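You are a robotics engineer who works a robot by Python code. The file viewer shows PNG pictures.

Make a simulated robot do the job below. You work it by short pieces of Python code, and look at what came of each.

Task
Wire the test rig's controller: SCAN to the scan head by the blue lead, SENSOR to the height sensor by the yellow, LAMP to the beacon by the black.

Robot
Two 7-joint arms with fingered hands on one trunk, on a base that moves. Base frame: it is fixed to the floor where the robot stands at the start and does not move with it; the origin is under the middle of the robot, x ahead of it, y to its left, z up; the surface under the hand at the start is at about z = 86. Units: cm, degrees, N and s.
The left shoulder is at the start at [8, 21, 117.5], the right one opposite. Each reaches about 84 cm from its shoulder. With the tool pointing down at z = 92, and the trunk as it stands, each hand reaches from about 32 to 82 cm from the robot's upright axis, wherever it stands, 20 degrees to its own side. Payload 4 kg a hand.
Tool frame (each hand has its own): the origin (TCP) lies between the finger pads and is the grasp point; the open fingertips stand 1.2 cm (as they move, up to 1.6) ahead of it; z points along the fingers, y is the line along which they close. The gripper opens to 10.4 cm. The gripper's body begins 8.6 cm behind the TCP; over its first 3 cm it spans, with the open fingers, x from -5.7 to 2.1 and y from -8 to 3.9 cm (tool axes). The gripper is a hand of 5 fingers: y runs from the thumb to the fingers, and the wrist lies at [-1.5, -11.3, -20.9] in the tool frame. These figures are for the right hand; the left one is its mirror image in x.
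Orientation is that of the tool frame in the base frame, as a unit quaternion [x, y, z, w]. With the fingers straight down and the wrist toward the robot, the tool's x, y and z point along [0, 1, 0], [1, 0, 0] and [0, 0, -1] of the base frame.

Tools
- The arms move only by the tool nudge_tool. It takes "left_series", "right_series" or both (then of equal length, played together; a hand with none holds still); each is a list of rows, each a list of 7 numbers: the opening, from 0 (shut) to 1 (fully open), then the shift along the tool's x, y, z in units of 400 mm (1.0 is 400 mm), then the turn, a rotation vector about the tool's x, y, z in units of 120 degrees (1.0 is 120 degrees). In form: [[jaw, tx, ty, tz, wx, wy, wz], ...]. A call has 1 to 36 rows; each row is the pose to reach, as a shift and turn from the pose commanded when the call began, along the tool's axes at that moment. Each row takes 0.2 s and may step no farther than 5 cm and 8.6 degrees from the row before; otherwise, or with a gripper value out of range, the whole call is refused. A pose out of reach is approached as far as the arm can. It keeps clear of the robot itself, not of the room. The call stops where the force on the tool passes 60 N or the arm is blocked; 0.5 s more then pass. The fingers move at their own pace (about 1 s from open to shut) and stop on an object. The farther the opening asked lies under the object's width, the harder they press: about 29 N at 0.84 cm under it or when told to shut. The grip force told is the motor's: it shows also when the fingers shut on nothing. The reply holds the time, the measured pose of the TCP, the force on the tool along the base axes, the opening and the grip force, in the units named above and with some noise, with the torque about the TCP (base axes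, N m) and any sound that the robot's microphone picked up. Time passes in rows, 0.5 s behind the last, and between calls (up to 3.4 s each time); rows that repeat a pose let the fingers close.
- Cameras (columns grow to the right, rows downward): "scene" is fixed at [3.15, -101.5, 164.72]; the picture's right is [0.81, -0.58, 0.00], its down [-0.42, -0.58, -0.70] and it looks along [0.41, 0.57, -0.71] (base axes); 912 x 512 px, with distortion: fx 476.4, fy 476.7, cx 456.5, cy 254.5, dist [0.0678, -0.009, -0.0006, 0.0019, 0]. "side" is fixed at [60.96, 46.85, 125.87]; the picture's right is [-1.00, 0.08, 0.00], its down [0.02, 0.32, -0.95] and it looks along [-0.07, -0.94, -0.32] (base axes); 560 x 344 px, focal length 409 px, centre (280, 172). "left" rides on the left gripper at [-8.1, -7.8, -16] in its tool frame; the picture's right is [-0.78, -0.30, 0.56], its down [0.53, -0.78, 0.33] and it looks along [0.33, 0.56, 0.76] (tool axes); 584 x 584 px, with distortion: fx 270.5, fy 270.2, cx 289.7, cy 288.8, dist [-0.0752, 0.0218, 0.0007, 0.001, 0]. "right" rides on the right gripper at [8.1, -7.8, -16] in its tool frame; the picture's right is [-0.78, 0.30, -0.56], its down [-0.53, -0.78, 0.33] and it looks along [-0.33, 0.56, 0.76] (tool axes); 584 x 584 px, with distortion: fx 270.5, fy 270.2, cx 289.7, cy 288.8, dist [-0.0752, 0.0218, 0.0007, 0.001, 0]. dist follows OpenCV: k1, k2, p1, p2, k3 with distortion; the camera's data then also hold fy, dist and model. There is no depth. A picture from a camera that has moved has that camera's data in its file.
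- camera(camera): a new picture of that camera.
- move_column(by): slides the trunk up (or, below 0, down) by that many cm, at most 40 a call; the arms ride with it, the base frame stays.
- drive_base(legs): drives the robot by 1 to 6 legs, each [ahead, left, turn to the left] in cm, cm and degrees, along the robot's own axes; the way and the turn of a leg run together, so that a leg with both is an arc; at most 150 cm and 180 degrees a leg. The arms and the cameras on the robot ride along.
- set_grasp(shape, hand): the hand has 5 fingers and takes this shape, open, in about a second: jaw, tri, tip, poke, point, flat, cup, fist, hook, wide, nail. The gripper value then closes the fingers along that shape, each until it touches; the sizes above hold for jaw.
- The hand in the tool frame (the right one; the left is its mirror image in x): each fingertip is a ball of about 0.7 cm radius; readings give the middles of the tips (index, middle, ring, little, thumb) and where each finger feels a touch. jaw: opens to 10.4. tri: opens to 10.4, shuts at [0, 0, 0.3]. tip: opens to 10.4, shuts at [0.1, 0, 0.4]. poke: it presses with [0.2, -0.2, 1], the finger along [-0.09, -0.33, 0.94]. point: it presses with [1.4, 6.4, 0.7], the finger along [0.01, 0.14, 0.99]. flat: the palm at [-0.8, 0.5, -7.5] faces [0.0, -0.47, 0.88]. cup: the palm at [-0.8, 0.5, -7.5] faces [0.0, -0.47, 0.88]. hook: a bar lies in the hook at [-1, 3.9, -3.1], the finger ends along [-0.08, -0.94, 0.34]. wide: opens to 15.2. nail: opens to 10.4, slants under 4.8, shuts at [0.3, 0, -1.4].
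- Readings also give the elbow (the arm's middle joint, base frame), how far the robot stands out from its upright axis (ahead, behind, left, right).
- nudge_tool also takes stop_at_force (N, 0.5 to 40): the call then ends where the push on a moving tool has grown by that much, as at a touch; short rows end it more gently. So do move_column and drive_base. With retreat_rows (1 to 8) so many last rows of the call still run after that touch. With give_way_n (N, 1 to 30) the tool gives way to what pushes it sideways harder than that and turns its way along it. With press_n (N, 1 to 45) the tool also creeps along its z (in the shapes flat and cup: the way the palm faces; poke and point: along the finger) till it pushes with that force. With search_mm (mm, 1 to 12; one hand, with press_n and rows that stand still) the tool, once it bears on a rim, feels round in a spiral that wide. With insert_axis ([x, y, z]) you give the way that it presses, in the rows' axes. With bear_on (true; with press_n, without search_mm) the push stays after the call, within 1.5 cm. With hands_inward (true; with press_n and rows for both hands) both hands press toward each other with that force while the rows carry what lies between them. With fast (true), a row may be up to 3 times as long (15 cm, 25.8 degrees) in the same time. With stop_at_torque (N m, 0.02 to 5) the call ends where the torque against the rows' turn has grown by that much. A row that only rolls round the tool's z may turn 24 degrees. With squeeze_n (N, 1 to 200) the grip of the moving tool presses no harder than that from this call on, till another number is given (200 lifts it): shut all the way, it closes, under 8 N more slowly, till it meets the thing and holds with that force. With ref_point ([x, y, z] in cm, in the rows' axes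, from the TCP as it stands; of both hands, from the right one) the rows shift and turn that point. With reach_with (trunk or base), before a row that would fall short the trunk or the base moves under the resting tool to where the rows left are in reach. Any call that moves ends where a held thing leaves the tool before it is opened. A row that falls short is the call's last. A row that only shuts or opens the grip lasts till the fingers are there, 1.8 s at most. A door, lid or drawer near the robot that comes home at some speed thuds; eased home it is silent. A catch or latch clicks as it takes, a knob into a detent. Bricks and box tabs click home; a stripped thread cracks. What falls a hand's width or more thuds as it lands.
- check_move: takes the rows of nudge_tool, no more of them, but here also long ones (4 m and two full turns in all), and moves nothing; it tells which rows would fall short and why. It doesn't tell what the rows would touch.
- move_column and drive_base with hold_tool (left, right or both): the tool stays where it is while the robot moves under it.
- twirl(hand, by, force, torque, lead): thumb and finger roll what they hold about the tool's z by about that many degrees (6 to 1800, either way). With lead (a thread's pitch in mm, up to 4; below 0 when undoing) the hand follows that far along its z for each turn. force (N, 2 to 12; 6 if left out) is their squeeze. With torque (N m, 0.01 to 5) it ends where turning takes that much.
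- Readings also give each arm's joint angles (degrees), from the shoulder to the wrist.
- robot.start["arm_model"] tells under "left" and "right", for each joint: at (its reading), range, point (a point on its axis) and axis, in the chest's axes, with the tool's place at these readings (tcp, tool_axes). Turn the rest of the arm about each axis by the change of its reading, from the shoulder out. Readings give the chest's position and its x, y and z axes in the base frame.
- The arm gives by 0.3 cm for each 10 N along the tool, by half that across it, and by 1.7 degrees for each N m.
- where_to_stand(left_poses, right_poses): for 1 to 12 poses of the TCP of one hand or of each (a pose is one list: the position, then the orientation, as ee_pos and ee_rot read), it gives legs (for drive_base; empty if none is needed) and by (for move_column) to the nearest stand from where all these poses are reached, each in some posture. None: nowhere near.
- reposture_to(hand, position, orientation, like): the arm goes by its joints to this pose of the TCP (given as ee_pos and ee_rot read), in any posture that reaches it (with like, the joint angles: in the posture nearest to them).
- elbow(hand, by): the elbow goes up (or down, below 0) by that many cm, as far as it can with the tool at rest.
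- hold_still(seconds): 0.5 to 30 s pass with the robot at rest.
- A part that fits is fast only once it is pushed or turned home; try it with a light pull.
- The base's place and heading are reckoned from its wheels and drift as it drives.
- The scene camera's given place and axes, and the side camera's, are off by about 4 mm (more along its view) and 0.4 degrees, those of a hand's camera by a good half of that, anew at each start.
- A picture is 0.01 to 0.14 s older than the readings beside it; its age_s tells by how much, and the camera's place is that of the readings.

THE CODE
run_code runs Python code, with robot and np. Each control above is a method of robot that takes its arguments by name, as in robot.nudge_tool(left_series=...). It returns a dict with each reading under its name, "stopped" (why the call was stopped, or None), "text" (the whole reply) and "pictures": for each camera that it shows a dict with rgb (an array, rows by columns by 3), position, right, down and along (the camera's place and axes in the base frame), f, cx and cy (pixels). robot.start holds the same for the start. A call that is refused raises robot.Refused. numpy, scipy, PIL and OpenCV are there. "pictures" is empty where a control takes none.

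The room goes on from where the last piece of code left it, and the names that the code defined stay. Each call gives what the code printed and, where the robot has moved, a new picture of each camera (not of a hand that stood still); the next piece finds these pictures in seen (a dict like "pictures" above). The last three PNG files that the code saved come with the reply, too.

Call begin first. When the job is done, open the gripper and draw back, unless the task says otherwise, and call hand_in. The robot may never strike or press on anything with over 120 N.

Request:
begin()

```text
The code runs in /workdir/runs/start0.
time: 0.0
left_ee_pos: [56.35, -10.65, 117.98]
left_ee_rot: [0.708, 0.707, -0.001, -0.001]
left_wrist_force: [0.0, -0.8, 0.9]
left_moment: [0.02, -0.02, -0.02]
left_width: 10.36
left_gripper_force: 0.1
left_shape: jaw
left_fingertips: [[-0.62, 5.83, 0.25], [1.08, 5.93, 0.49], [2.82, 5.96, 0.06], [4.31, 5.65, -1.93], [0.06, -5.9, 0.26]]
left_joint angles: [-34.0, 88.7, -10.7, 52.4, -11.3, -110.3, 30.3]
left_elbow: [33.14, 4.54, 115.07]
right_ee_pos: [33.94, -44.9, 114.97]
right_ee_rot: [0.708, 0.707, 0.0, -0.001]
right_wrist_force: [-0.4, -0.3, -0.2]
right_moment: [0.0, -0.01, -0.01]
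right_width: 10.35
right_gripper_force: 0.0
right_shape: jaw
right_fingertips: [[0.6, 5.79, 0.3], [-1.08, 5.94, 0.43], [-2.83, 5.93, -0.01], [-4.28, 5.73, -1.89], [0.03, -6.0, 0.23]]
right_joint angles: [86.4, 78.1, -28.4, 102.5, 82.8, -115.3, 3.9]
right_elbow: [9.0, -49.8, 109.52]
trunk travel left (down, up): [-55.0, 29.0]
robot x, y, heading: [0.12, 0.17, 0.4]
stands out: [64.0, 27.0, 29.7, 56.0]
chest position: [0.3, -0.25, 117.46]
chest axes: [[1.0, 0.0, -0.0023], [0.0, 1.0, 0.002], [0.0023, -0.002, 1.0]]
at 0 s; pictures: scene, right, left, side
```

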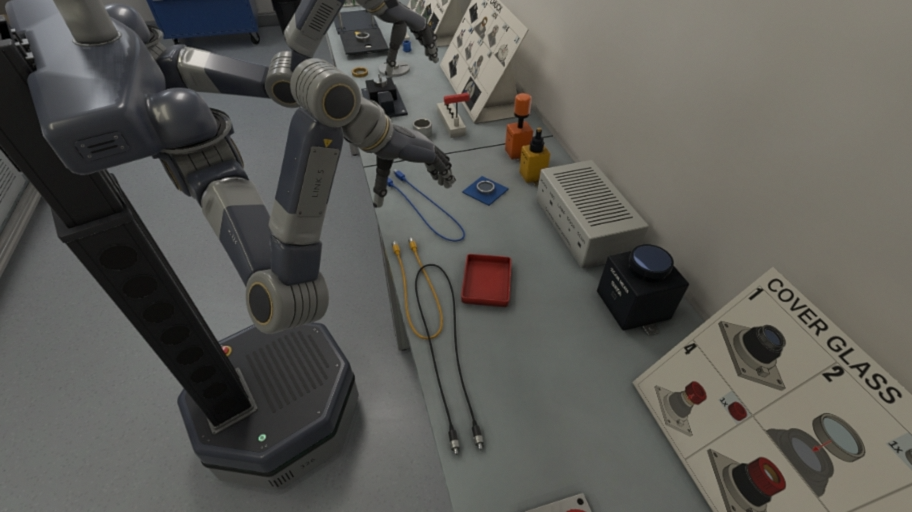

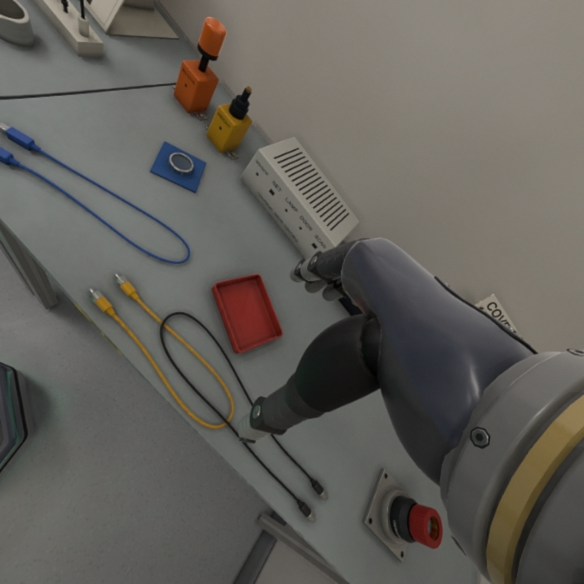

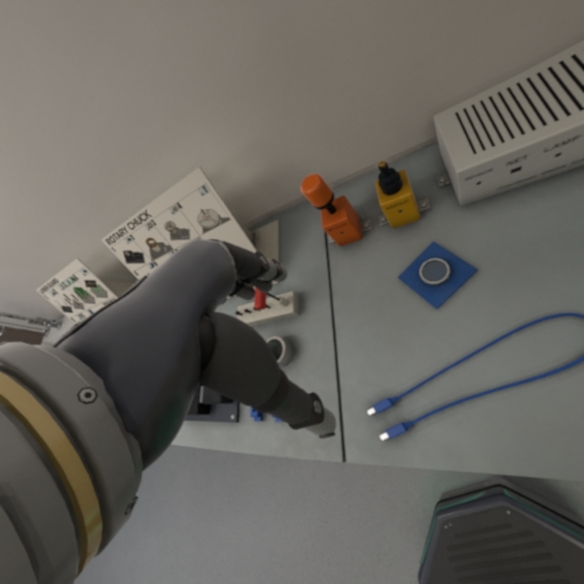

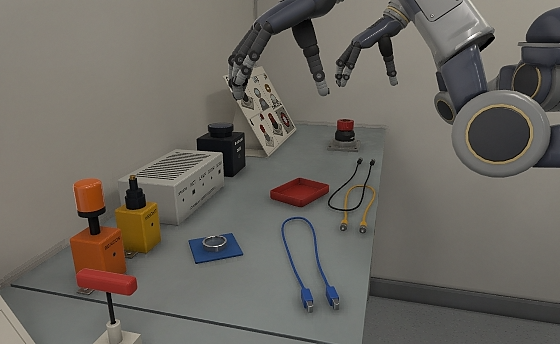

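```python
import numpy as np, cv2, json
from PIL import Image
print(robot.start.keys())
for k,v in robot.start['pictures'].items():
    print(k, {a:(b if a!='rgb' else b.shape) for a,b in v.items()})
print(robot.start['arm_model'])
def crop(pic, x0,y0,x1,y1, s=4, name='c.png'):
    im=Image.fromarray(np.asarray(pic['rgb']).astype(np.uint8)).crop((x0,y0,x1,y1)).resize(((x1-x0)*s,(y1-y0)*s),Image.BICUBIC); im.save(name)
P0=robot.start['pictures']
crop(P0['scene'],360,80,720,480,3,'a.png')
crop(P0['right'],0,0,380,300,3,'b.png')
crop(P0['side'],50,100,400,344,4,'c.png')
```

```text
dict_keys(['stopped', 'text', 'time', 'left_ee_pos', 'left_ee_rot', 'left_wrist_force', 'left_moment', 'left_width', 'left_gripper_force', 'left_shape', 'left_fingertips', 'left_joint angles', 'left_elbow', 'right_ee_pos', 'right_ee_rot', 'right_wrist_force', 'right_moment', 'right_width', 'right_gripper_force', 'right_shape', 'right_fingertips', 'right_joint angles', 'right_elbow', 'trunk travel left (down, up)', 'robot x, y, heading', 'stands out', 'chest position', 'chest axes', 'pictures', 'arm_model'])
scene {'position': array([   3.15, -101.5 ,  164.72]), 'right': array([ 0.8131, -0.5821,  0.    ]), 'down': array([-0.4154, -0.5803, -0.7005]), 'along': array([ 0.4077,  0.5696, -0.7137]), 'f': 476.4, 'cx': 456.5, 'cy': 254.5, 'fy': 476.7, 'dist': array([ 0.0678, -0.009 , -0.0006,  0.0019,  0.    ]), 'model': 'radial', 'age_s': 0.068, 'rgb': (512, 912, 3)}
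right {'position': array([ 26.21, -36.86, 131.09]), 'right': array([ 0.2962, -0.7765,  0.5561]), 'down': array([-0.7767, -0.5346, -0.3329]), 'along': array([ 0.5558, -0.3334, -0.7616]), 'f': 270.5, 'cx': 289.7, 'cy': 288.8, 'fy': 270.2, 'dist': array([-0.0752,  0.0218,  0.0007,  0.001 ,  0.    ]), 'model': 'radial', 'age_s': 0.027, 'rgb': (584, 584, 3)}
left {'position': array([ 48.69, -18.73, 133.79]), 'right': array([-0.2971, -0.7756, -0.5569]), 'down': array([-0.7777,  0.535 , -0.3303]), 'along': array([ 0.5541,  0.3349, -0.7621]), 'f': 270.5, 'cx': 289.7, 'cy': 288.8, 'fy': 270.2, 'dist': array([-0.0752,  0.0218,  0.0007,  0.001 ,  0.    ]), 'model': 'radial', 'age_s': 0.044, 'rgb': (584, 584, 3)}
side {'position': array([ 60.96,  46.85, 125.87]), 'right': array([-0.997 ,  0.0768,  0.    ]), 'down': array([ 0.0246,  0.3192, -0.9474]), 'along': array([-0.0728, -0.9446, -0.3202]), 'f': 409.4, 'cx': 280.0, 'cy': 172.0, 'age_s': 0.06, 'rgb': (344, 560, 3)}
{'left': {'at': [-33.96, 88.74, -10.7, 52.38, -11.33, -110.27, 30.27], 'range': [[-107.0, 107.0], [-66.0, 124.0], [-147.0, 147.0], [2.0, 147.0], [-164.0, 164.0], [-115.0, 115.0], [-172.0, 172.0]], 'point': [[7.72, 21.25, 6.98], [7.73, 21.24, -0.02], [15.2, 16.21, -0.19], [32.79, 4.81, -2.55], [35.56, 0.97, 6.04], [44.46, -8.63, 21.68], [48.69, -8.65, 16.1]], 'axis': [[-0.0023, 0.002, 1.0], [-0.5587, -0.8294, 0.0004], [-0.8292, 0.5586, 0.019], [-0.5519, -0.8131, -0.1852], [-0.4364, 0.4709, -0.7667], [-0.4016, -0.8645, -0.3024], [-0.6041, 0.0019, 0.7969]], 'slides': [False, False, False, False, False, False, False], 'tcp': [55.87, -10.18, 0.79], 'tool_axes': [[-0.0001, 1.0, -0.0025], [1.0, 0.0002, 0.0029], [0.0029, -0.0025, -1.0]]}, 'right': {'at': [86.42, 78.05, -28.42, 102.48, 82.81, -115.34, 3.92], 'range': [[-107.0,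 107.0], [-66.0, 124.0], [-147.0, 147.0], [2.0, 147.0], [-164.0, 164.0], [-115.0, 115.0], [-172.0, 172.0]], 'point': [[7.72, -20.75, 7.07], [7.73, -20.76, 0.07], [8.29, -29.55, -1.77], [8.61, -49.77, -7.8], [12.69, -47.18, 0.73], [22.07, -45.86, 18.8], [26.3, -45.88, 13.22]], 'axis': [[0.0023, -0.002, -1.0], [-0.998, -0.0625, -0.0021], [0.0616, -0.9768, -0.2049], [-0.8727, -0.1523, 0.4639], [0.4596, 0.0644, 0.8858], [0.0543, -0.9975, 0.0443], [0.6045, -0.0025, -0.7966]], 'slides': [False, False, False, False, False, False, False], 'tcp': [33.49, -44.43, -2.09], 'tool_axes': [[0.0002, 1.0, -0.003], [1.0, -0.0002, 0.0033], [0.0033, -0.003, -1.0]]}}
at 0 s; pictures: a.png, b.png, c.png
```

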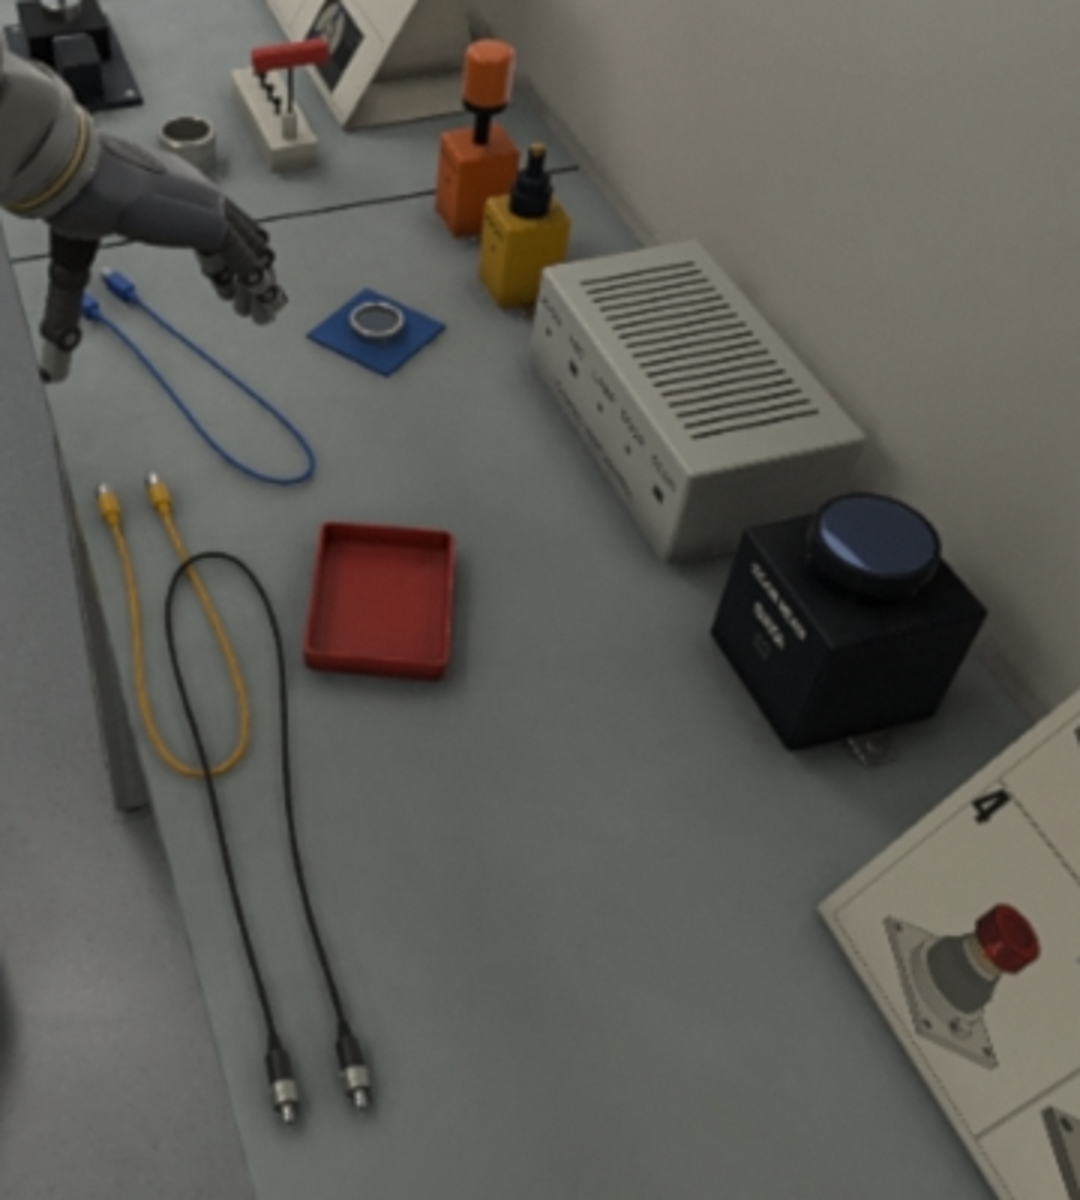

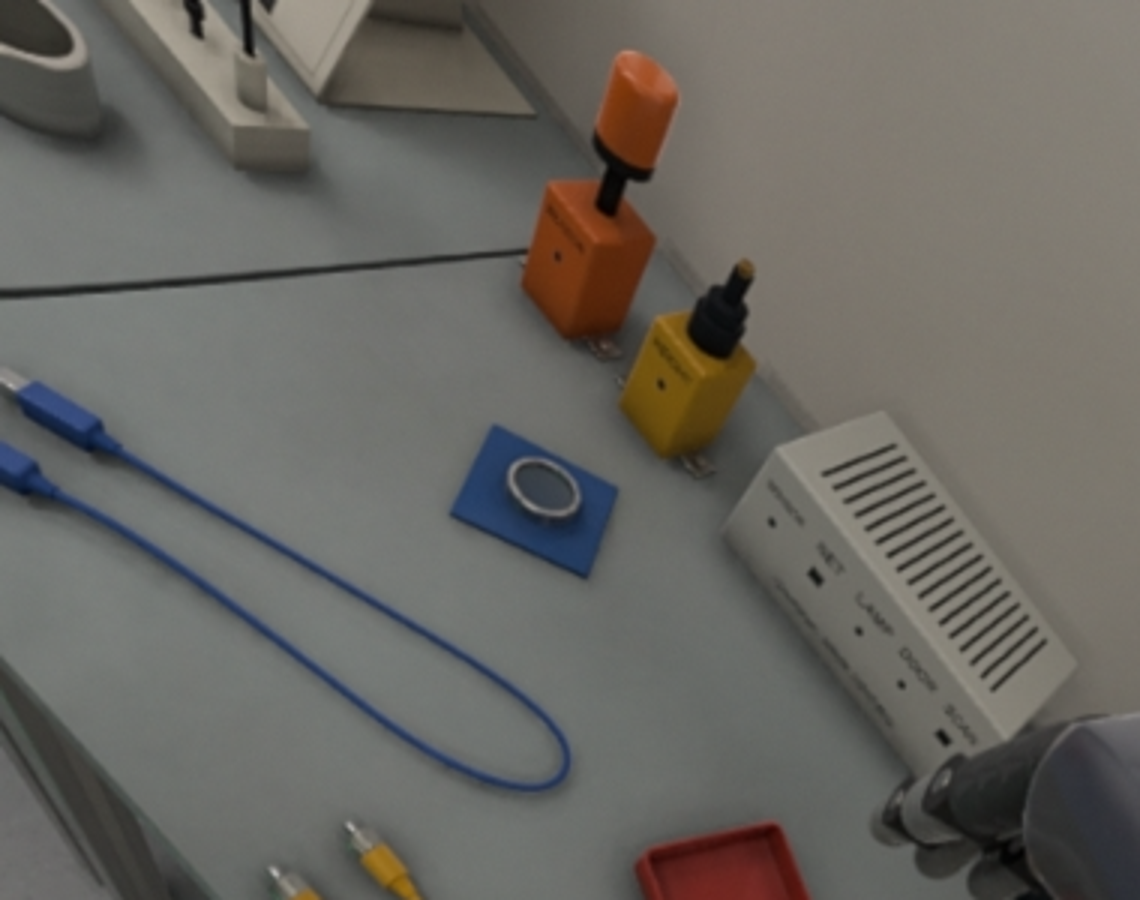

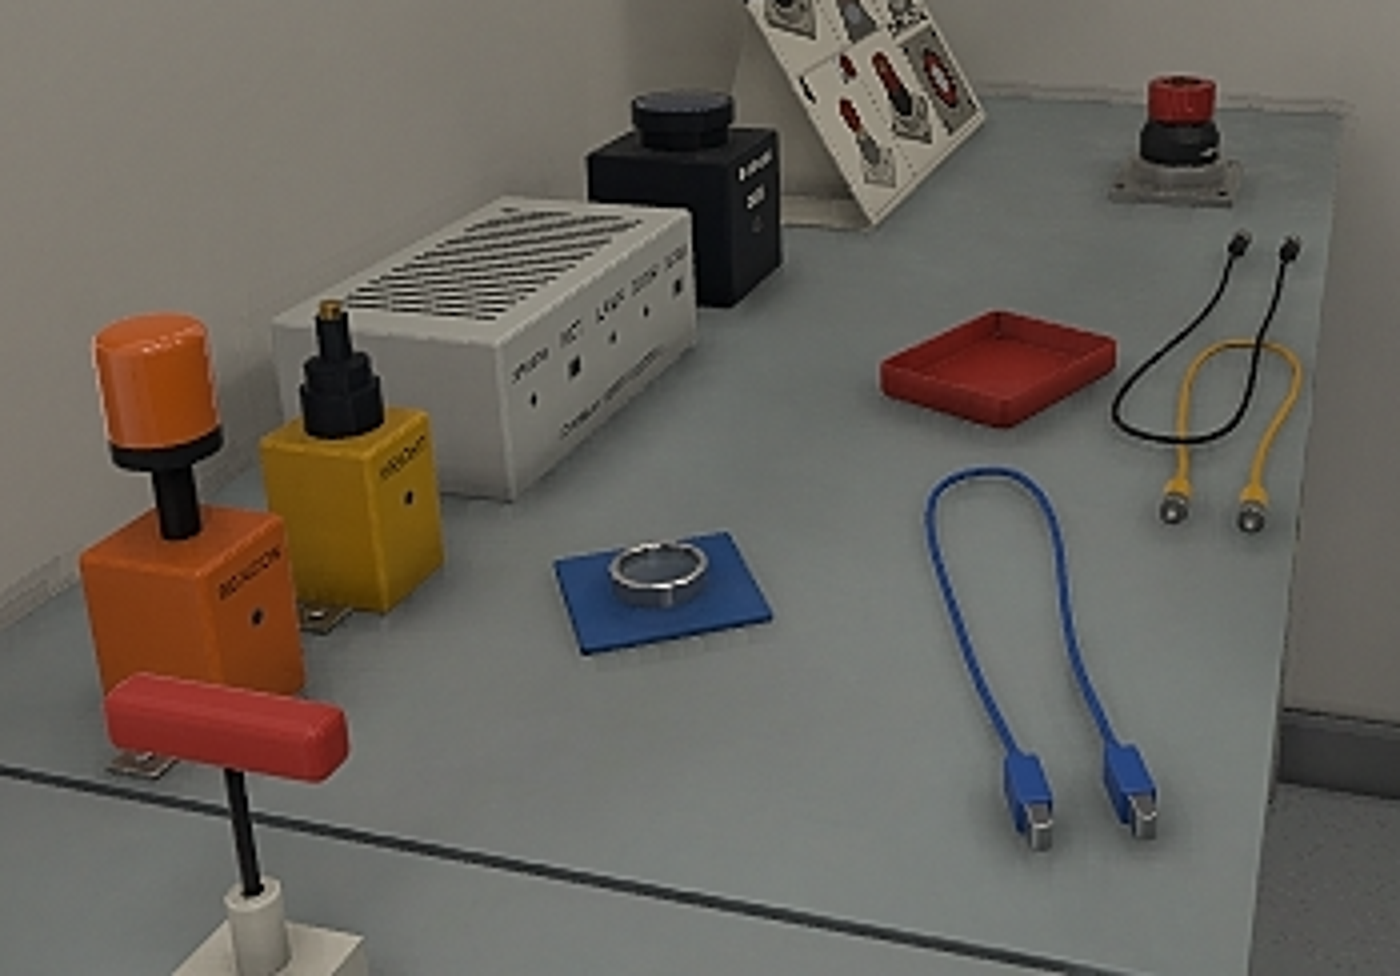

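```python
from scipy.spatial.transform import Rotation as Rot
def K_of(p): return np.array([[p['f'],0,p['cx']],[0,p.get('fy',p['f']),p['cy']],[0,0,1.]])
def D_of(p): return np.array(p.get('dist',np.zeros(5)),float)
def Rc(p): return np.array([p['right'],p['down'],p['along']],float)
def ray(p,u,v):
    n=cv2.undistortPointsIter(np.array([[[u,v]]],float),K_of(p),D_of(p),None,None,(3,50,1e-9))[0,0]
    d=Rc(p).T@np.array([n[0],n[1],1.]); return np.array(p['position'],float), d/np.linalg.norm(d)
def proj(p,X):
    X=np.atleast_2d(np.array(X,float)); Xc=(X-np.array(p['position']))@Rc(p).T
    uv,_=cv2.projectPoints(Xc,np.zeros(3),np.zeros(3),K_of(p),D_of(p)); return uv[:,0,:].squeeze()
def onz(p,u,v,z):
    o,d=ray(p,u,v); return o+d*(z-o[2])/d[2]
def onplane(p,u,v,pt,n):
    o,d=ray(p,u,v); n=np.array(n,float); return o+d*((np.array(pt)-o)@n)/(d@n)
def tri(*obs):
    A=np.zeros((3,3));b=np.zeros(3);rs=[]
    for p,u,v in obs:
        o,d=ray(p,u,v);M=np.eye(3)-np.outer(d,d);A+=M;b+=M@o;rs.append((o,d))
    X=np.linalg.solve(A,b)
    return X,[round(float(np.linalg.norm(np.cross(X-o,d))),2) for o,d in rs]
np.set_printoptions(precision=2,suppress=True,linewidth=150)
S=lambda x,y:(P0['scene'],360+x/3-.33,80+y/3-.33)
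R_=lambda x,y:(P0['right'],x/3-.33,y/3-.33)
D=lambda x,y:(P0['side'],50+x/4-.37,100+y/4-.37)
pts={'SENSOR':[S(549,331),R_(771,522),D(534,400)],'NET':[S(574,368),R_(815,577),D(574,366)],'LAMP':[S(600,407),R_(858,631),D(613,338)],'DOOR':[S(628,449),R_(901,685),D(646,311)],'SCAN':[S(658,494),R_(942,738),D(678,287)],
'beacon':[R_(557,256),D(257,617)],'height':[S(493,247),R_(660,384),D(408,497)],'head':[S(762,648),D(757,224)],
'ctl_tl':[S(542,268),R_(778,447),D(500,342)],'ctl_tr':[S(690,477),D(692,209)],'ctl_bl':[R_(724,533),D(513,497)],'ctl_br':[S(668,560),D(697,346)],
'blue1':[S(120,286),R_(60,415),D(1025,785)],'y1':[S(158,492),R_(385,868),D(1176,495)],'y2':[S(108,505),D(1253,500)],'k1':[S(350,1055),D(1238,245)],'k2':[S(280,1068),D(1288,250)],
'ring':[S(377,319),R_(544,486),D(659,564)],'pad1':[S(308,336),R_(452,514),D(772,619)],'pad2':[S(367,289),R_(496,425),D(584,653)],'pad3':[S(445,327),R_(618,488),D(554,559)],'pad4':[S(387,374),R_(586,575),D(728,532)]}
for k,o in pts.items(): print(k,*tri(*o))
for nm,px in dict(tray1=(322,524),tray2=(455,531),tray3=(443,668),tray4=(305,655)).items(): print(nm,onz(*S(*px),88))
for px in [(10,260),(50,400),(260,1195)]: print('edge',onz(*S(*px),86))
```

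```text
SENSOR [ 75.55 -37.19  91.46] [0.17, 0.01, 0.16]
NET [ 73.91 -41.92  91.49] [0.2, 0.05, 0.25]
LAMP [ 72.21 -46.58  91.47] [0.16, 0.04, 0.19]
DOOR [ 70.57 -51.31  91.45] [0.19, 0.07, 0.26]
SCAN [ 68.89 -56.01  91.4 ] [0.17, 0.09, 0.26]
beacon [ 83.68 -14.67  91.51] [0.02, 0.02]
height [ 79.75 -25.44  91.47] [0.21, 0.04, 0.17]
head [ 63.93 -70.25  91.43] [0.29, 0.29]
ctl_tl [ 76.56 -34.6   95.87] [0.31, 0.15, 0.18]
ctl_tr [ 67.94 -58.89  95.92] [0.23, 0.23]
ctl_bl [ 76.78 -34.86  86.88] [0.03, 0.03]
ctl_br [ 68.28 -58.5   86.57] [0.13, 0.13]
blue1 [52.63 -6.21 87.52] [0.3, 0.14, 0.27]
y1 [ 41.09 -31.14  87.47] [0.16, 0.12, 0.23]
y2 [ 37.26 -30.09  87.53] [0.17, 0.17]
k1 [ 26.2  -75.14  87.55] [0.15, 0.15]
k2 [ 22.64 -73.5   87.57] [0.15, 0.15]
ring [ 67.99 -24.14  88.1 ] [0.25, 0.1, 0.17]
pad1 [ 62.68 -21.16  86.67] [0.17, 0.11, 0.07]
pad2 [ 71.11 -18.81  86.72] [0.22, 0.19, 0.05]
pad3 [ 73.37 -27.25  86.87] [0.4, 0.13, 0.29]
pad4 [ 64.92 -29.51  86.95] [0.22, 0.08, 0.18]
tray1 [ 48.93 -41.61  88.  ]
tray2 [ 56.58 -47.98  88.  ]
tray3 [ 47.45 -57.51  88.  ]
tray4 [ 40.45 -51.11  88.  ]
edge [46.93  4.89 86.  ]
edge [ 40.19 -14.95  86.  ]
edge [ 18.17 -77.72  86.  ]
at 0 s; pictures: none, as the robot has not moved
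```

```python
import time,datetime
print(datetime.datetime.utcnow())
ang=np.radians(-19.5)
U=np.array([np.cos(ang),np.sin(ang),0]);W=np.array([-np.sin(ang),np.cos(ang),0]);Z=np.array([0,0,1.])
B=np.array([U,W,Z]).T
def tb(X): return np.array(X)@B
def fb(*x): return B@np.array(x,float).ravel()
for k,o in pts.items(): print(k,tb(tri(*o)[0]))
for sh in ['tip','tri','nail','jaw']:
    r=robot.set_grasp(shape=sh,hand='right'); print(sh,r['right_fingertips'],r['right_width'])
    if sh in('tip','tri'):
        r=robot.nudge_tool(right_series=[[0.15,0,0,0,0,0,0]]*3); print(sh,'0.15',r['right_fingertips'],r['right_width'])
        crop(r['pictures']['side'],290,0,450,120,6,sh+'.png')
print(r['text'])
```

```text
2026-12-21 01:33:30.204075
SENSOR [83.63 -9.83 91.46]
NET [ 83.66 -14.84  91.49]
LAMP [ 83.62 -19.81  91.47]
DOOR [ 83.65 -24.81  91.45]
SCAN [ 83.63 -29.8   91.4 ]
beacon [83.78 14.11 91.51]
height [83.67  2.64 91.47]
head [ 83.71 -44.88  91.43]
ctl_tl [83.71 -7.06 95.87]
ctl_tr [ 83.7  -32.83  95.92]
ctl_bl [84.01 -7.23 86.88]
ctl_br [ 83.9  -32.35  86.57]
blue1 [51.68 11.71 87.52]
y1 [ 49.13 -15.64  87.47]
y2 [ 45.16 -15.93  87.53]
k1 [ 49.78 -62.08  87.55]
k2 [ 45.87 -61.73  87.57]
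ring [72.15 -0.06 88.1 ]
pad1 [66.14  0.98 86.67]
pad2 [73.31  6.01 86.72]
pad3 [78.26 -1.19 86.87]
pad4 [71.05 -6.14 86.95]
tip [[0.2, 5.81, 0.27], [-0.89, -0.37, -4.35], [-2.47, -0.78, -5.0], [-3.72, -0.69, -5.5], [0.03, -6.0, 0.23]] 10.32
tip 0.15 [[0.1, 1.4, 0.44], [-0.87, -0.37, -4.7], [-2.49, -0.61, -5.56], [-3.69, -0.83, -6.22], [0.02, -1.52, 0.33]] 1.29
Traceback (most recent call last):
  File "code3", line 14, in <module>
    crop(r['pictures']['side'],290,0,450,120,6,sh+'.png')
         ~~~~~~~~~~~~~^^^^^^^^
KeyError: 'side'
at 4 s; pictures: scene, right, side
```

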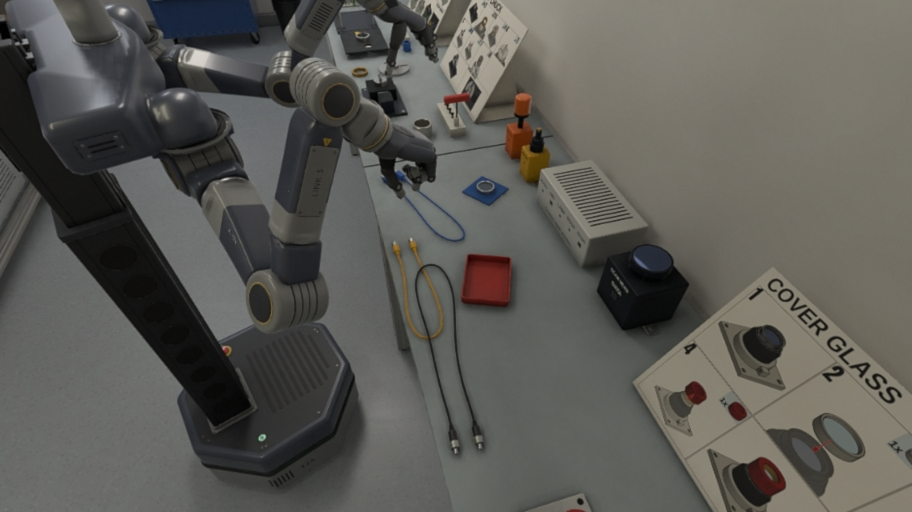

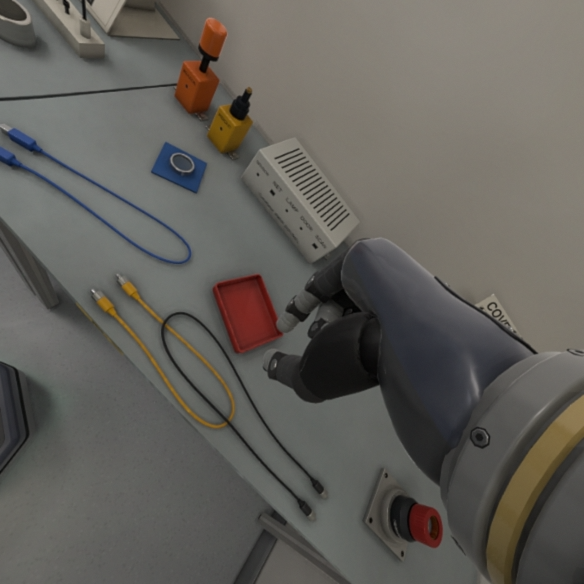

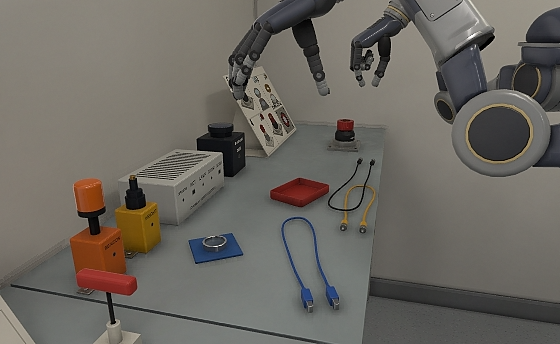

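```python
for sh in ['jaw','tri']:
    r=robot.set_grasp(shape=sh,hand='right'); print(sh,r['right_fingertips'],r['right_width'])
    r=robot.nudge_tool(right_series=[[0.15,0,0,0,0,0,0]]*3); print(sh,'0.15',r['right_fingertips'],r['right_width'])
print(r['text']); print(r['pictures'].keys())
AM=robot.start['arm_model']
def fk(hand,q,chestp,chestR,links=False):
    m=AM[hand];Rm=np.eye(3);t=np.zeros(3);L=[]
    for i in range(7):
        ax=np.array(m['axis'][i]);ax=ax/np.linalg.norm(ax);p=np.array(m['point'][i])
        L.append((chestp+chestR@(Rm@p+t),chestR@Rm@ax))
        Ri=Rot.from_rotvec(ax*np.radians(q[i]-m['at'][i])).as_matrix()
        t=t+Rm@(p-Ri@p);Rm=Rm@Ri
    P=chestp+chestR@(Rm@np.array(m['tcp'])+t);T=chestR@Rm@np.array(m['tool_axes']).T
    return (P,T,L) if links else (P,T)
cp=np.array(r['chest position']);cR=np.array(r['chest axes']).T
print(fk('right',r['right_joint angles'],cp,cR),r['right_ee_pos'])
print(fk('left',r['left_joint angles'],cp,cR),r['left_ee_pos'])
```

```text
jaw [[0.6, 5.73, 0.31], [-1.14, 5.33, 0.33], [-2.87, 4.99, 0.19], [-4.32, 4.62, -1.35], [-0.02, -5.96, 0.23]] 9.43
jaw 0.15 [[0.56, 1.39, 0.43], [-1.13, 1.47, 0.37], [-2.84, 1.56, 0.09], [-4.31, 1.65, -1.25], [0.03, -1.53, 0.36]] 1.34
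tri [[0.75, 5.63, 0.43], [-0.87, 5.85, 0.38], [-2.52, -0.69, -5.29], [-3.5, -1.05, -5.58], [0.01, -5.76, 0.31]] 9.69
tri 0.15 [[0.86, 1.45, 0.35], [-0.87, 1.46, 0.45], [-2.5, -0.68, -5.52], [-3.69, -0.78, -6.21], [-0.01, -1.48, 0.35]] 1.48
time: 10.6
left_ee_pos: [56.32, -10.66, 118.01]
left_ee_rot: [0.708, 0.707, -0.001, -0.002]
left_wrist_force: [0.2, -1.1, 0.8]
left_mean force: [0.03, -0.09, 0.01]
left_moment: [0.01, 0.01, 0.0]
left_width: 10.36
left_gripper_force: 0.0
left_shape: jaw
left_fingertips: [[-0.62, 5.83, 0.25], [1.08, 5.93, 0.49], [2.82, 5.96, 0.06], [4.31, 5.65, -1.93], [0.06, -5.9, 0.26]]
left_joint angles: [-34.0, 88.8, -10.7, 52.3, -11.3, -110.3, 30.3]
left_elbow: [33.14, 4.54, 115.07]
right_ee_pos: [33.93, -44.72, 115.16]
right_ee_rot: [0.708, 0.707, 0.0, -0.001]
right_wrist_force: [0.1, 1.3, -0.9]
right_mean force: [-0.03, 0.05, 0.0]
right_moment: [0.04, -0.03, -0.02]
right_width: 1.48
right_gripper_force: 0.1
right_shape: tri
right_fingertips: [[0.86, 1.45, 0.35], [-0.87, 1.46, 0.45], [-2.5, -0.68, -5.52], [-3.69, -0.78, -6.21], [-0.01, -1.48, 0.35]]
right_joint angles: [86.4, 78.2, -28.2, 102.6, 83.1, -115.6, 4.3]
right_elbow: [9.09, -49.96, 109.85]
right joints allow a turn about the tool's z of: [60.0, -80.0]
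trunk travel left (down, up): [-55.0, 29.0]
robot x, y, heading: [0.12, 0.17, 0.4]
stands out: [64.0, 27.0, 29.7, 56.0]
chest position: [0.29, -0.25, 117.46]
chest axes: [[1.0, 0.0, -0.0022], [0.0, 1.0, 0.002], [0.0022, -0.002, 1.0]]
dict_keys([])
(array([ 33.67, -44.54, 115.32]), array([[ 0.,  1.,  0.],
       [ 1., -0.,  0.],
       [ 0.,  0., -1.]])) [33.93, -44.72, 115.16]
(array([ 56.13, -10.47, 118.12]), array([[ 0.,  1., -0.],
       [ 1., -0., -0.],
       [-0., -0., -1.]])) [56.32, -10.66, 118.01]
at 11 s; pictures: scene, side
```

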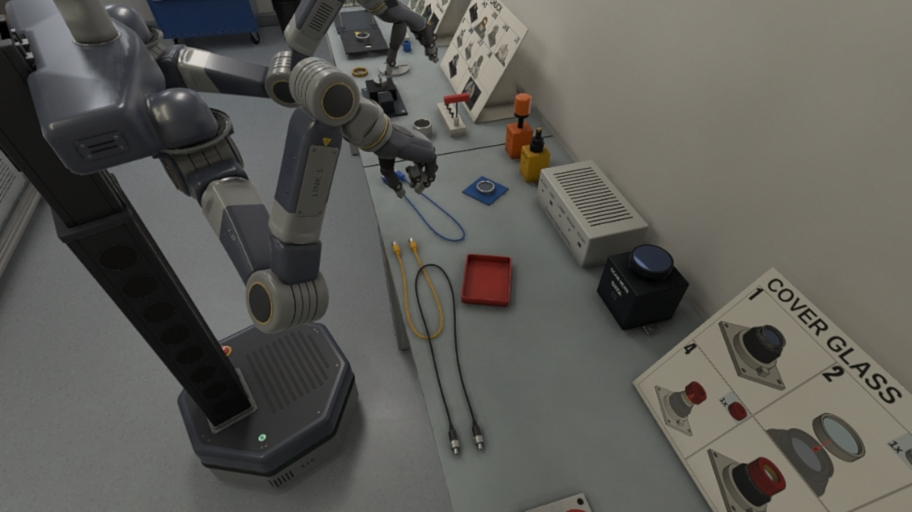

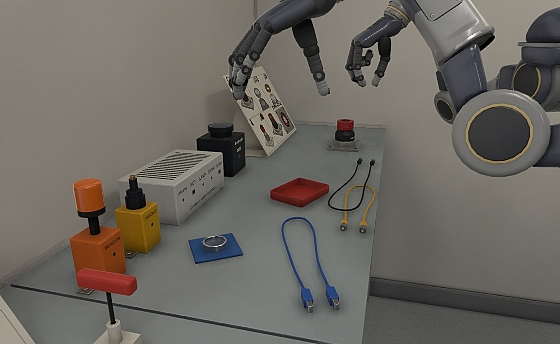

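```python
from scipy.optimize import least_squares
def grasp_R(hand,p,t,roll=0,s=None):
    p=np.array(p,float);p=p/np.linalg.norm(p);t=np.radians(t)
    if s is None: s=1 if hand=='right' else -1
    z=-Z*np.cos(t)+p*np.sin(t);x=s*(p*np.cos(t)+Z*np.sin(t));y=np.cross(z,x)
    return Rot.from_rotvec(p*np.radians(roll)).as_matrix()@np.array([x,y,z]).T
def rotm(ax,th):
    K=np.array([[0,-ax[2],ax[1]],[ax[2],0,-ax[0]],[-ax[1],ax[0],0]]);return np.eye(3)+np.sin(th)*K+(1-np.cos(th))*K@K
AX={h:[np.array(a)/np.linalg.norm(a) for a in AM[h]['axis']] for h in AM}
PT={h:np.array(AM[h]['point']) for h in AM}
TA={h:Rot.from_matrix(np.array(AM[h]['tool_axes']).T).as_matrix() for h in AM}
def fkj(hand,q):
    m=AM[hand];Rm=np.eye(3);t=np.zeros(3);ps=[];axs=[]
    for i in range(7):
        ax=AX[hand][i];p=PT[hand][i];ps.append(Rm@p+t);axs.append(Rm@ax)
        Ri=rotm(ax,np.radians(q[i]-m['at'][i]));t=t+Rm@(p-Ri@p);Rm=Rm@Ri
    P=Rm@np.array(m['tcp'])+t;T=Rm@TA[hand];ps=np.array(ps);axs=np.array(axs)
    J=np.vstack([np.cross(axs,P-ps).T,30*axs.T]);return P,T,J,ps
RNG=np.array(AM['right']['range'])
def ik(hand,P,T,q0,it=60):
    q=np.array(q0,float);mid=RNG.mean(1);half=(RNG[:,1]-RNG[:,0])/2
    for k in range(it):
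        p,t,J,ps=fkj(hand,q);e=np.r_[P-p,30*Rot.from_matrix(T@t.T).as_rotvec()]
        n=np.linalg.norm(e);e=e*min(1,10/max(n,1e-9))
        Jp=J.T@np.linalg.inv(J@J.T+1.0*np.eye(6));g=-((q-mid)/half)**7*0.15*(k<it-8)
        dq=Jp@e+(np.eye(7)-np.linalg.pinv(J)@J)@g
        q=np.clip(q+np.degrees(dq),RNG[:,0],RNG[:,1])
    return q,n,np.min(np.minimum(q-RNG[:,0],RNG[:,1]-q)),ps
rs=np.random.RandomState(0)
def bestik(hand,Pb,Tb,base,n=6):
    # base=(a,b,heading rel. to the bench normal, chest z); Pb,Tb in bench axes
    Rb=rotm(Z,np.radians(base[2]));c=np.array([base[0],base[1],base[3]]);out=[]
    for k in range(n):
        q0=np.array([rs.uniform(-40,60),rs.uniform(30,90),rs.uniform(-90,90),70,rs.uniform(-90,90),rs.choice([-60,60]),rs.uniform(-90,90)])
        q,e,m,ps=ik(hand,Rb.T@(np.array(Pb)-c),Rb.T@Tb,q0)
        if e<0.1: out.append((round(m),q.round(),(Rb@ps[3]+c).round()))
    out.sort(key=lambda x:-x[0]);return out
t0=time.time()
for hand in ['right','left']:
  sg=1 if hand=='right' else -1
  for base in [(20,0,0,125),(20,20*sg,0,125),(20,40*sg,0,125),(20,0,30*sg,125),(20,30*sg,-30*sg,125),(20,0,0,140),(20,20*sg,0,140)]:
    o=bestik(hand,[81,0,91.5],grasp_R(hand,[1,0,0],25),base)
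    print(hand,base,o[0] if o else None)
print(time.time()-t0)
```

```text
right (20, 0, 0, 125) (34, array([-55.,  69.,  76.,  36.,  69.,  77., -53.]), array([ 42.,   3., 114.]))
right (20, 20, 0, 125) (39, array([-43.,  45.,  50.,  69., 110.,  76., -84.]), array([ 42.,  14., 103.]))
right (20, 40, 0, 125) (54, array([-21.,  46.,  57.,  72., -59., -61.,  70.]), array([ 47.,  28., 104.]))
right (20, 0, 30, 125) (49, array([-47.,  70.,  98.,  76.,  65.,  61., -67.]), array([ 41.,  14., 115.]))
right (20, 30, -30, 125) (29, array([-48.,  66.,  60.,  31.,  88.,  59., -78.]), array([ 42.,  18., 112.]))
right (20, 0, 0, 140) None
right (20, 20, 0, 140) (43, array([-27.,  35.,  26.,  45., 121.,  67., -58.]), array([ 41.,   7., 114.]))
left (20, 0, 0, 125) (33, array([-55.,  69.,  77.,  35.,  68.,  77., -52.]), array([ 42.,  -3., 114.]))
left (20, -20, 0, 125) (40, array([-44.,  46.,  53.,  68., -72., -75.,  96.]), array([ 42., -15., 103.]))
left (20, -40, 0, 125) (54, array([-22.,  47.,  58.,  72., -60., -61.,  70.]), array([ 47., -28., 104.]))
left (20, 0, -30, 125) (34, array([-45.,  51.,  70.,  76.,  92.,  81., -71.]), array([ 41.,  -8., 105.]))
left (20, -30, 30, 125) (28, array([-41.,  61.,  26.,  30., -62., -68., 105.]), array([ 41., -13., 109.]))
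left (20, 0, 0, 140) None
left (20, -20, 0, 140) (41, array([-13.,  34.,  -6.,  44., -41., -74., 128.]), array([ 42.,  -2., 114.]))
2.618401527404785
at 11 s; pictures: none, as the robot has not moved
```

```python
class ST: pass
st=ST(); st.r=r; st.jaw={'right':0.15,'left':1.0}
def upd(r):
    st.r=r
    if r.get('stopped'): print('STOPPED:',r['stopped'])
    for l in r['text'].split('\n'):
        if any(w in l.lower() for w in ['sound','heard','click','thud','short','slid','micro']): print('>>',l)
    return r
def pose(h,r=None):
    r=r or st.r; return np.array(r[h+'_ee_pos'],float),Rot.from_quat(r[h+'_ee_rot']).as_matrix()
def rows_rel(dp,rv,jaw,step=4.0,dstep=7.0,nmin=1):
    n=max(nmin,int(np.ceil(np.linalg.norm(dp)/step)),int(np.ceil(np.degrees(np.linalg.norm(rv))/dstep)))
    return [[float(jaw),*(dp*k/n/40).tolist(),*(np.degrees(rv)*k/n/120).tolist()] for k in range(1,n+1)]
def rows_to(h,P,T,jaw,**kw):
    p,t=pose(h); T=t if T is None else T
    return rows_rel(t.T@(np.array(P,float)-p),Rot.from_matrix(t.T@T).as_rotvec(),jaw,**kw)
def show(h):
    r=st.r;p,t=pose(h)
    print(h,'bench',tb(p),'F',tb(r[h+'_wrist_force']),'w',r[h+'_width'],'g',r[h+'_gripper_force'],'q',r[h+'_joint angles'],'elb',tb(r[h+'_elbow']))
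def go(h,P,T=None,jaw=None,step=4.0,dstep=7.0,quiet=False,**kw):
    if jaw is not None: st.jaw[h]=jaw
    for it in range(4):
        rows=rows_to(h,P,T,st.jaw[h],step=step,dstep=dstep)
        r=upd(robot.nudge_tool(**{h+'_series':rows[:36]},**kw))
        if len(rows)<=36 or r.get('stopped'): break
    p,t=pose(h);e=np.linalg.norm(p-P);ea=0 if T is None else np.degrees(Rot.from_matrix(t.T@T).magnitude())
    if not quiet or e>0.4 or ea>1.5: show(h);print('   err %.2f cm %.1f deg'%(e,ea))
    return r
def rel(h,d,jaw=None,step=4.0,hold=0,quiet=False,**kw):
    # d in bench axes
    if jaw is not None: st.jaw[h]=jaw
    p,t=pose(h);rows=rows_rel(t.T@fb(d),np.zeros(3),st.jaw[h],step=step);rows+= [rows[-1]]*hold
    r=upd(robot.nudge_tool(**{h+'_series':rows},**kw))
    if not quiet: show(h)
    return r
def chk(h,P,T):
    r=robot.check_move(**{h+'_series':rows_to(h,P,T,st.jaw[h])[:36]});print(r['text'])
def cam(c):
    r=robot.camera(camera=c);return r['pictures'][c]
Tn=np.array([[0,1,0],[1,0,0],[0,0,-1.]]).T
chk('left',[34,42,119],Tn)
```

```text
every row is in reach
left fingertips at the last pose, as now bent (base frame): [[39.7, 41.5, 118.6], [39.8, 43.2, 118.5], [39.9, 44.9, 118.9], [39.5, 46.4, 120.8], [28.0, 42.1, 118.7]]
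at 11 s; pictures: scene, side
```

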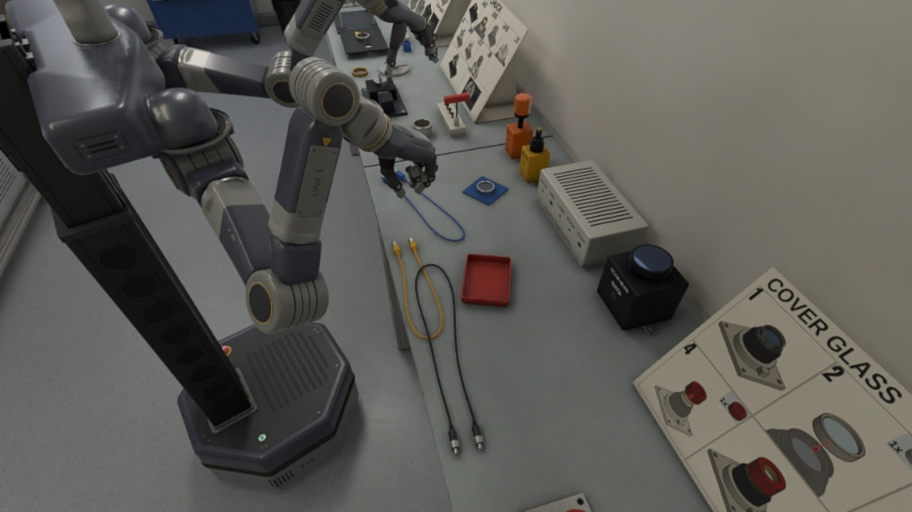

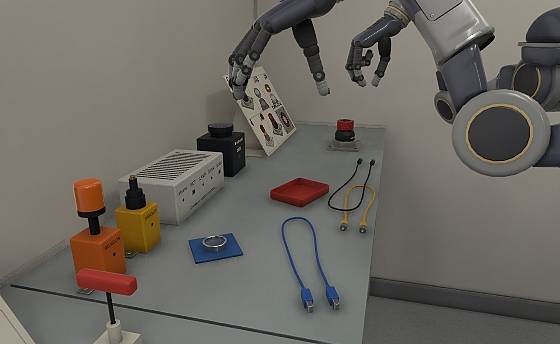

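```python
go('left',np.array([32,42,119.]),Tn)
Tg=grasp_R('right',W,0)
chk('right',fb(50,4,104),Tg)
for base in [(0,0,19.5,117.5),(0,0,0,117.5),(0,0,0,105),(5,20,0,110),(5,35,0,110),(10,35,0,110),(15,35,0,115),(20,35,0,120),(20,50,0,120)]:
  for t in [0,20]:
    o=bestik('right',[51.7,11.7,87.5],grasp_R('right',[0,1,0],t),base)
    print(base,t,o[0] if o else None)
```

```text
left bench [ 15.99  50.43 118.89] F [ 0.22 -0.03  0.4 ] w 10.39 g 0.1 q [98.7, 91.5, -36.0, 103.4, 100.6, -104.9, 9.8] elb [-14.63  48.53 116.73]
   err 0.25 cm 0.1 deg
every row is in reach
right fingertips at the last pose, as now bent (base frame): [[50.1, -12.7, 103.5], [49.5, -14.4, 103.5], [46.9, -15.2, 109.4], [46.4, -16.3, 110.1], [47.0, -12.6, 103.6]]
(0, 0, 19.5, 117.5) 0 (33, array([  17.,   91., -110.,   92., -128.,   76.,  -74.]), array([ 44., -18., 119.]))
(0, 0, 19.5, 117.5) 20 (38, array([ 36.,  55., -86., 102.,  22., -77.,  88.]), array([ 37., -26., 100.]))
(0, 0, 0, 117.5) 0 (36, array([ -6.,  78., -93.,  73.,  42., -79.,  86.]), array([ 37., -20., 111.]))
(0, 0, 0, 117.5) 20 (40, array([-50.,  34.,  19.,  84., -14., -75.,  35.]), array([17., -9., 92.]))
(0, 0, 0, 105) 0 (28, array([ -6.,  94., -88.,  75.,  57., -87.,  81.]), array([ 38., -20., 107.]))
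(0, 0, 0, 105) 20 (29, array([   8.,   95.,  -92.,   88., -122.,   67.,  -85.]), array([ 37., -27., 108.]))
(5, 20, 0, 110) 0 (29, array([-78.,  90.,  94., 113., 116.,  58., 137.]), array([ 17.,  29., 110.]))
(5, 20, 0, 110) 20 (21, array([-65.,  58.,  78., 117., -27., -94., -27.]), array([22., 23., 94.]))
(5, 35, 0, 110) 0 (30, array([ 65.,  65., -78., 117.,  46., -84.,  42.]), array([ 22., -11.,  97.]))
(5, 35, 0, 110) 20 (34, array([ 73.,  50., -67., 113.,  57., -80.,  29.]), array([18., -8., 90.]))
(10, 35, 0, 110) 0 (20, array([-53.,  95.,  97., 127., 127.,  74.,  98.]), array([ 34.,  39., 113.]))
(10, 35, 0, 110) 20 (21, array([-32., 103., 107., 122., 125.,  89.,  91.]), array([ 41.,  31., 117.]))
(15, 35, 0, 115) 0 (12, array([-53.,  91., 112., 135., 144.,  74.,  85.]), array([ 39.,  39., 116.]))
(15, 35, 0, 115) 20 (19, array([-25.,  99., 120., 128., 133.,  90.,  74.]), array([ 49.,  28., 121.]))
(20, 35, 0, 120) 0 (9, array([-73.,  57., 127., 138.,  -7., -84., -75.]), array([ 34.,  39., 105.]))
(20, 35, 0, 120) 20 (17, array([ -1., -18.,  35., 130.,  43., -88., -15.]), array([17., 15., 92.]))
(20, 50, 0, 120) 0 (15, array([  21.,    2.,   36.,  122.,   30., -100.,  -46.]), array([28., 30., 90.]))
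(20, 50, 0, 120) 20 (21, array([ 17.,  93., 125., 108., 117.,  94.,  55.]), array([ 57.,  22., 123.]))
at 16 s; pictures: scene, left, side
```

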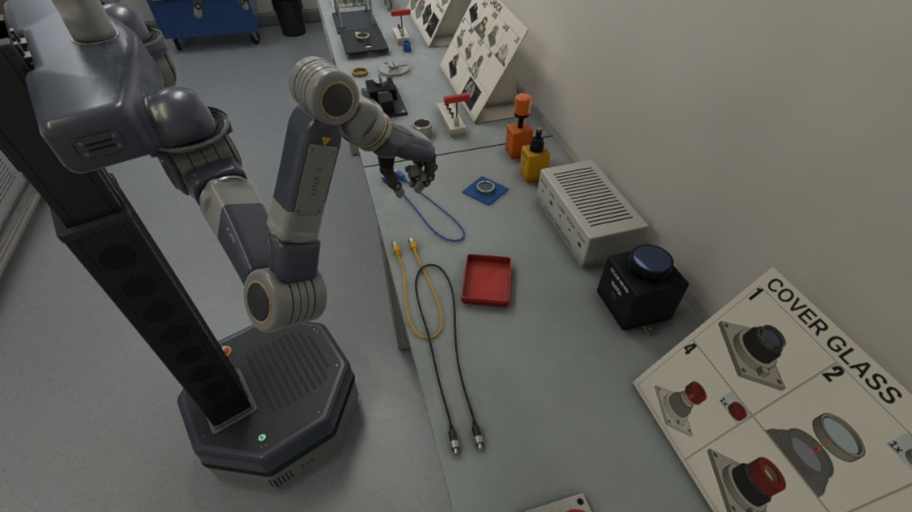

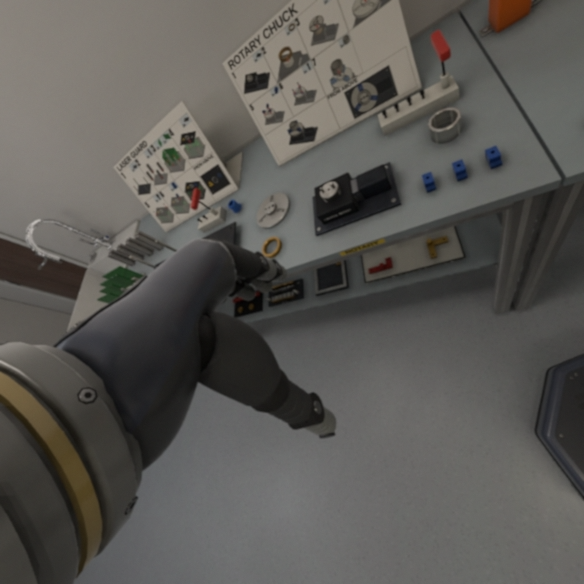

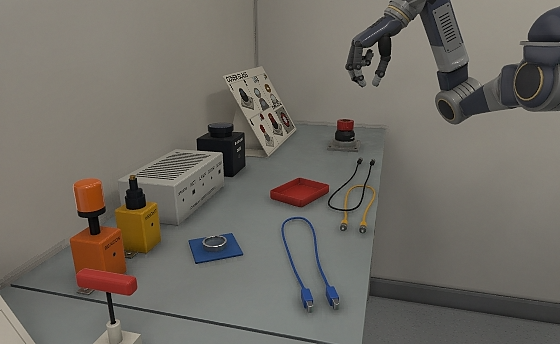

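```python
pl=seen['left']
print('leg foot',tb(onz(pl,505,311,0)),tb(onz(pl,524,305,0)),'base',tb(onz(pl,548,368,20)),tb(onz(pl,536,430,20)))
go('right',fb(50,4,104),Tg)
go('right',fb(49,6,92),Tg,jaw=0.45)
pr=cam('right');crop(pr,120,180,400,460,4,'a.png')
```

```text
leg foot [45.96 22.14  0.  ] [47.02 15.25  0.  ] base [20.51 19.06 20.  ] [ 3.02 27.35 20.  ]
right bench [ 50.12   4.   103.95] F [-0.69 -0.46  0.3 ] w 1.44 g 0.1 q [35.0, 94.5, -77.6, 108.7, 60.6, -100.7, 87.0] elb [ 42.85 -26.81 119.75]
   err 0.13 cm 0.5 deg
right bench [48.89  6.14 92.1 ] F [0.78 0.49 0.4 ] w 4.62 g 0.0 q [31.0, 80.9, -95.3, 108.1, 43.0, -92.9, 97.2] elb [ 43.12 -24.85 113.75]
   err 0.20 cm 0.3 deg
at 21 s; pictures: scene, right, side, a.png
```

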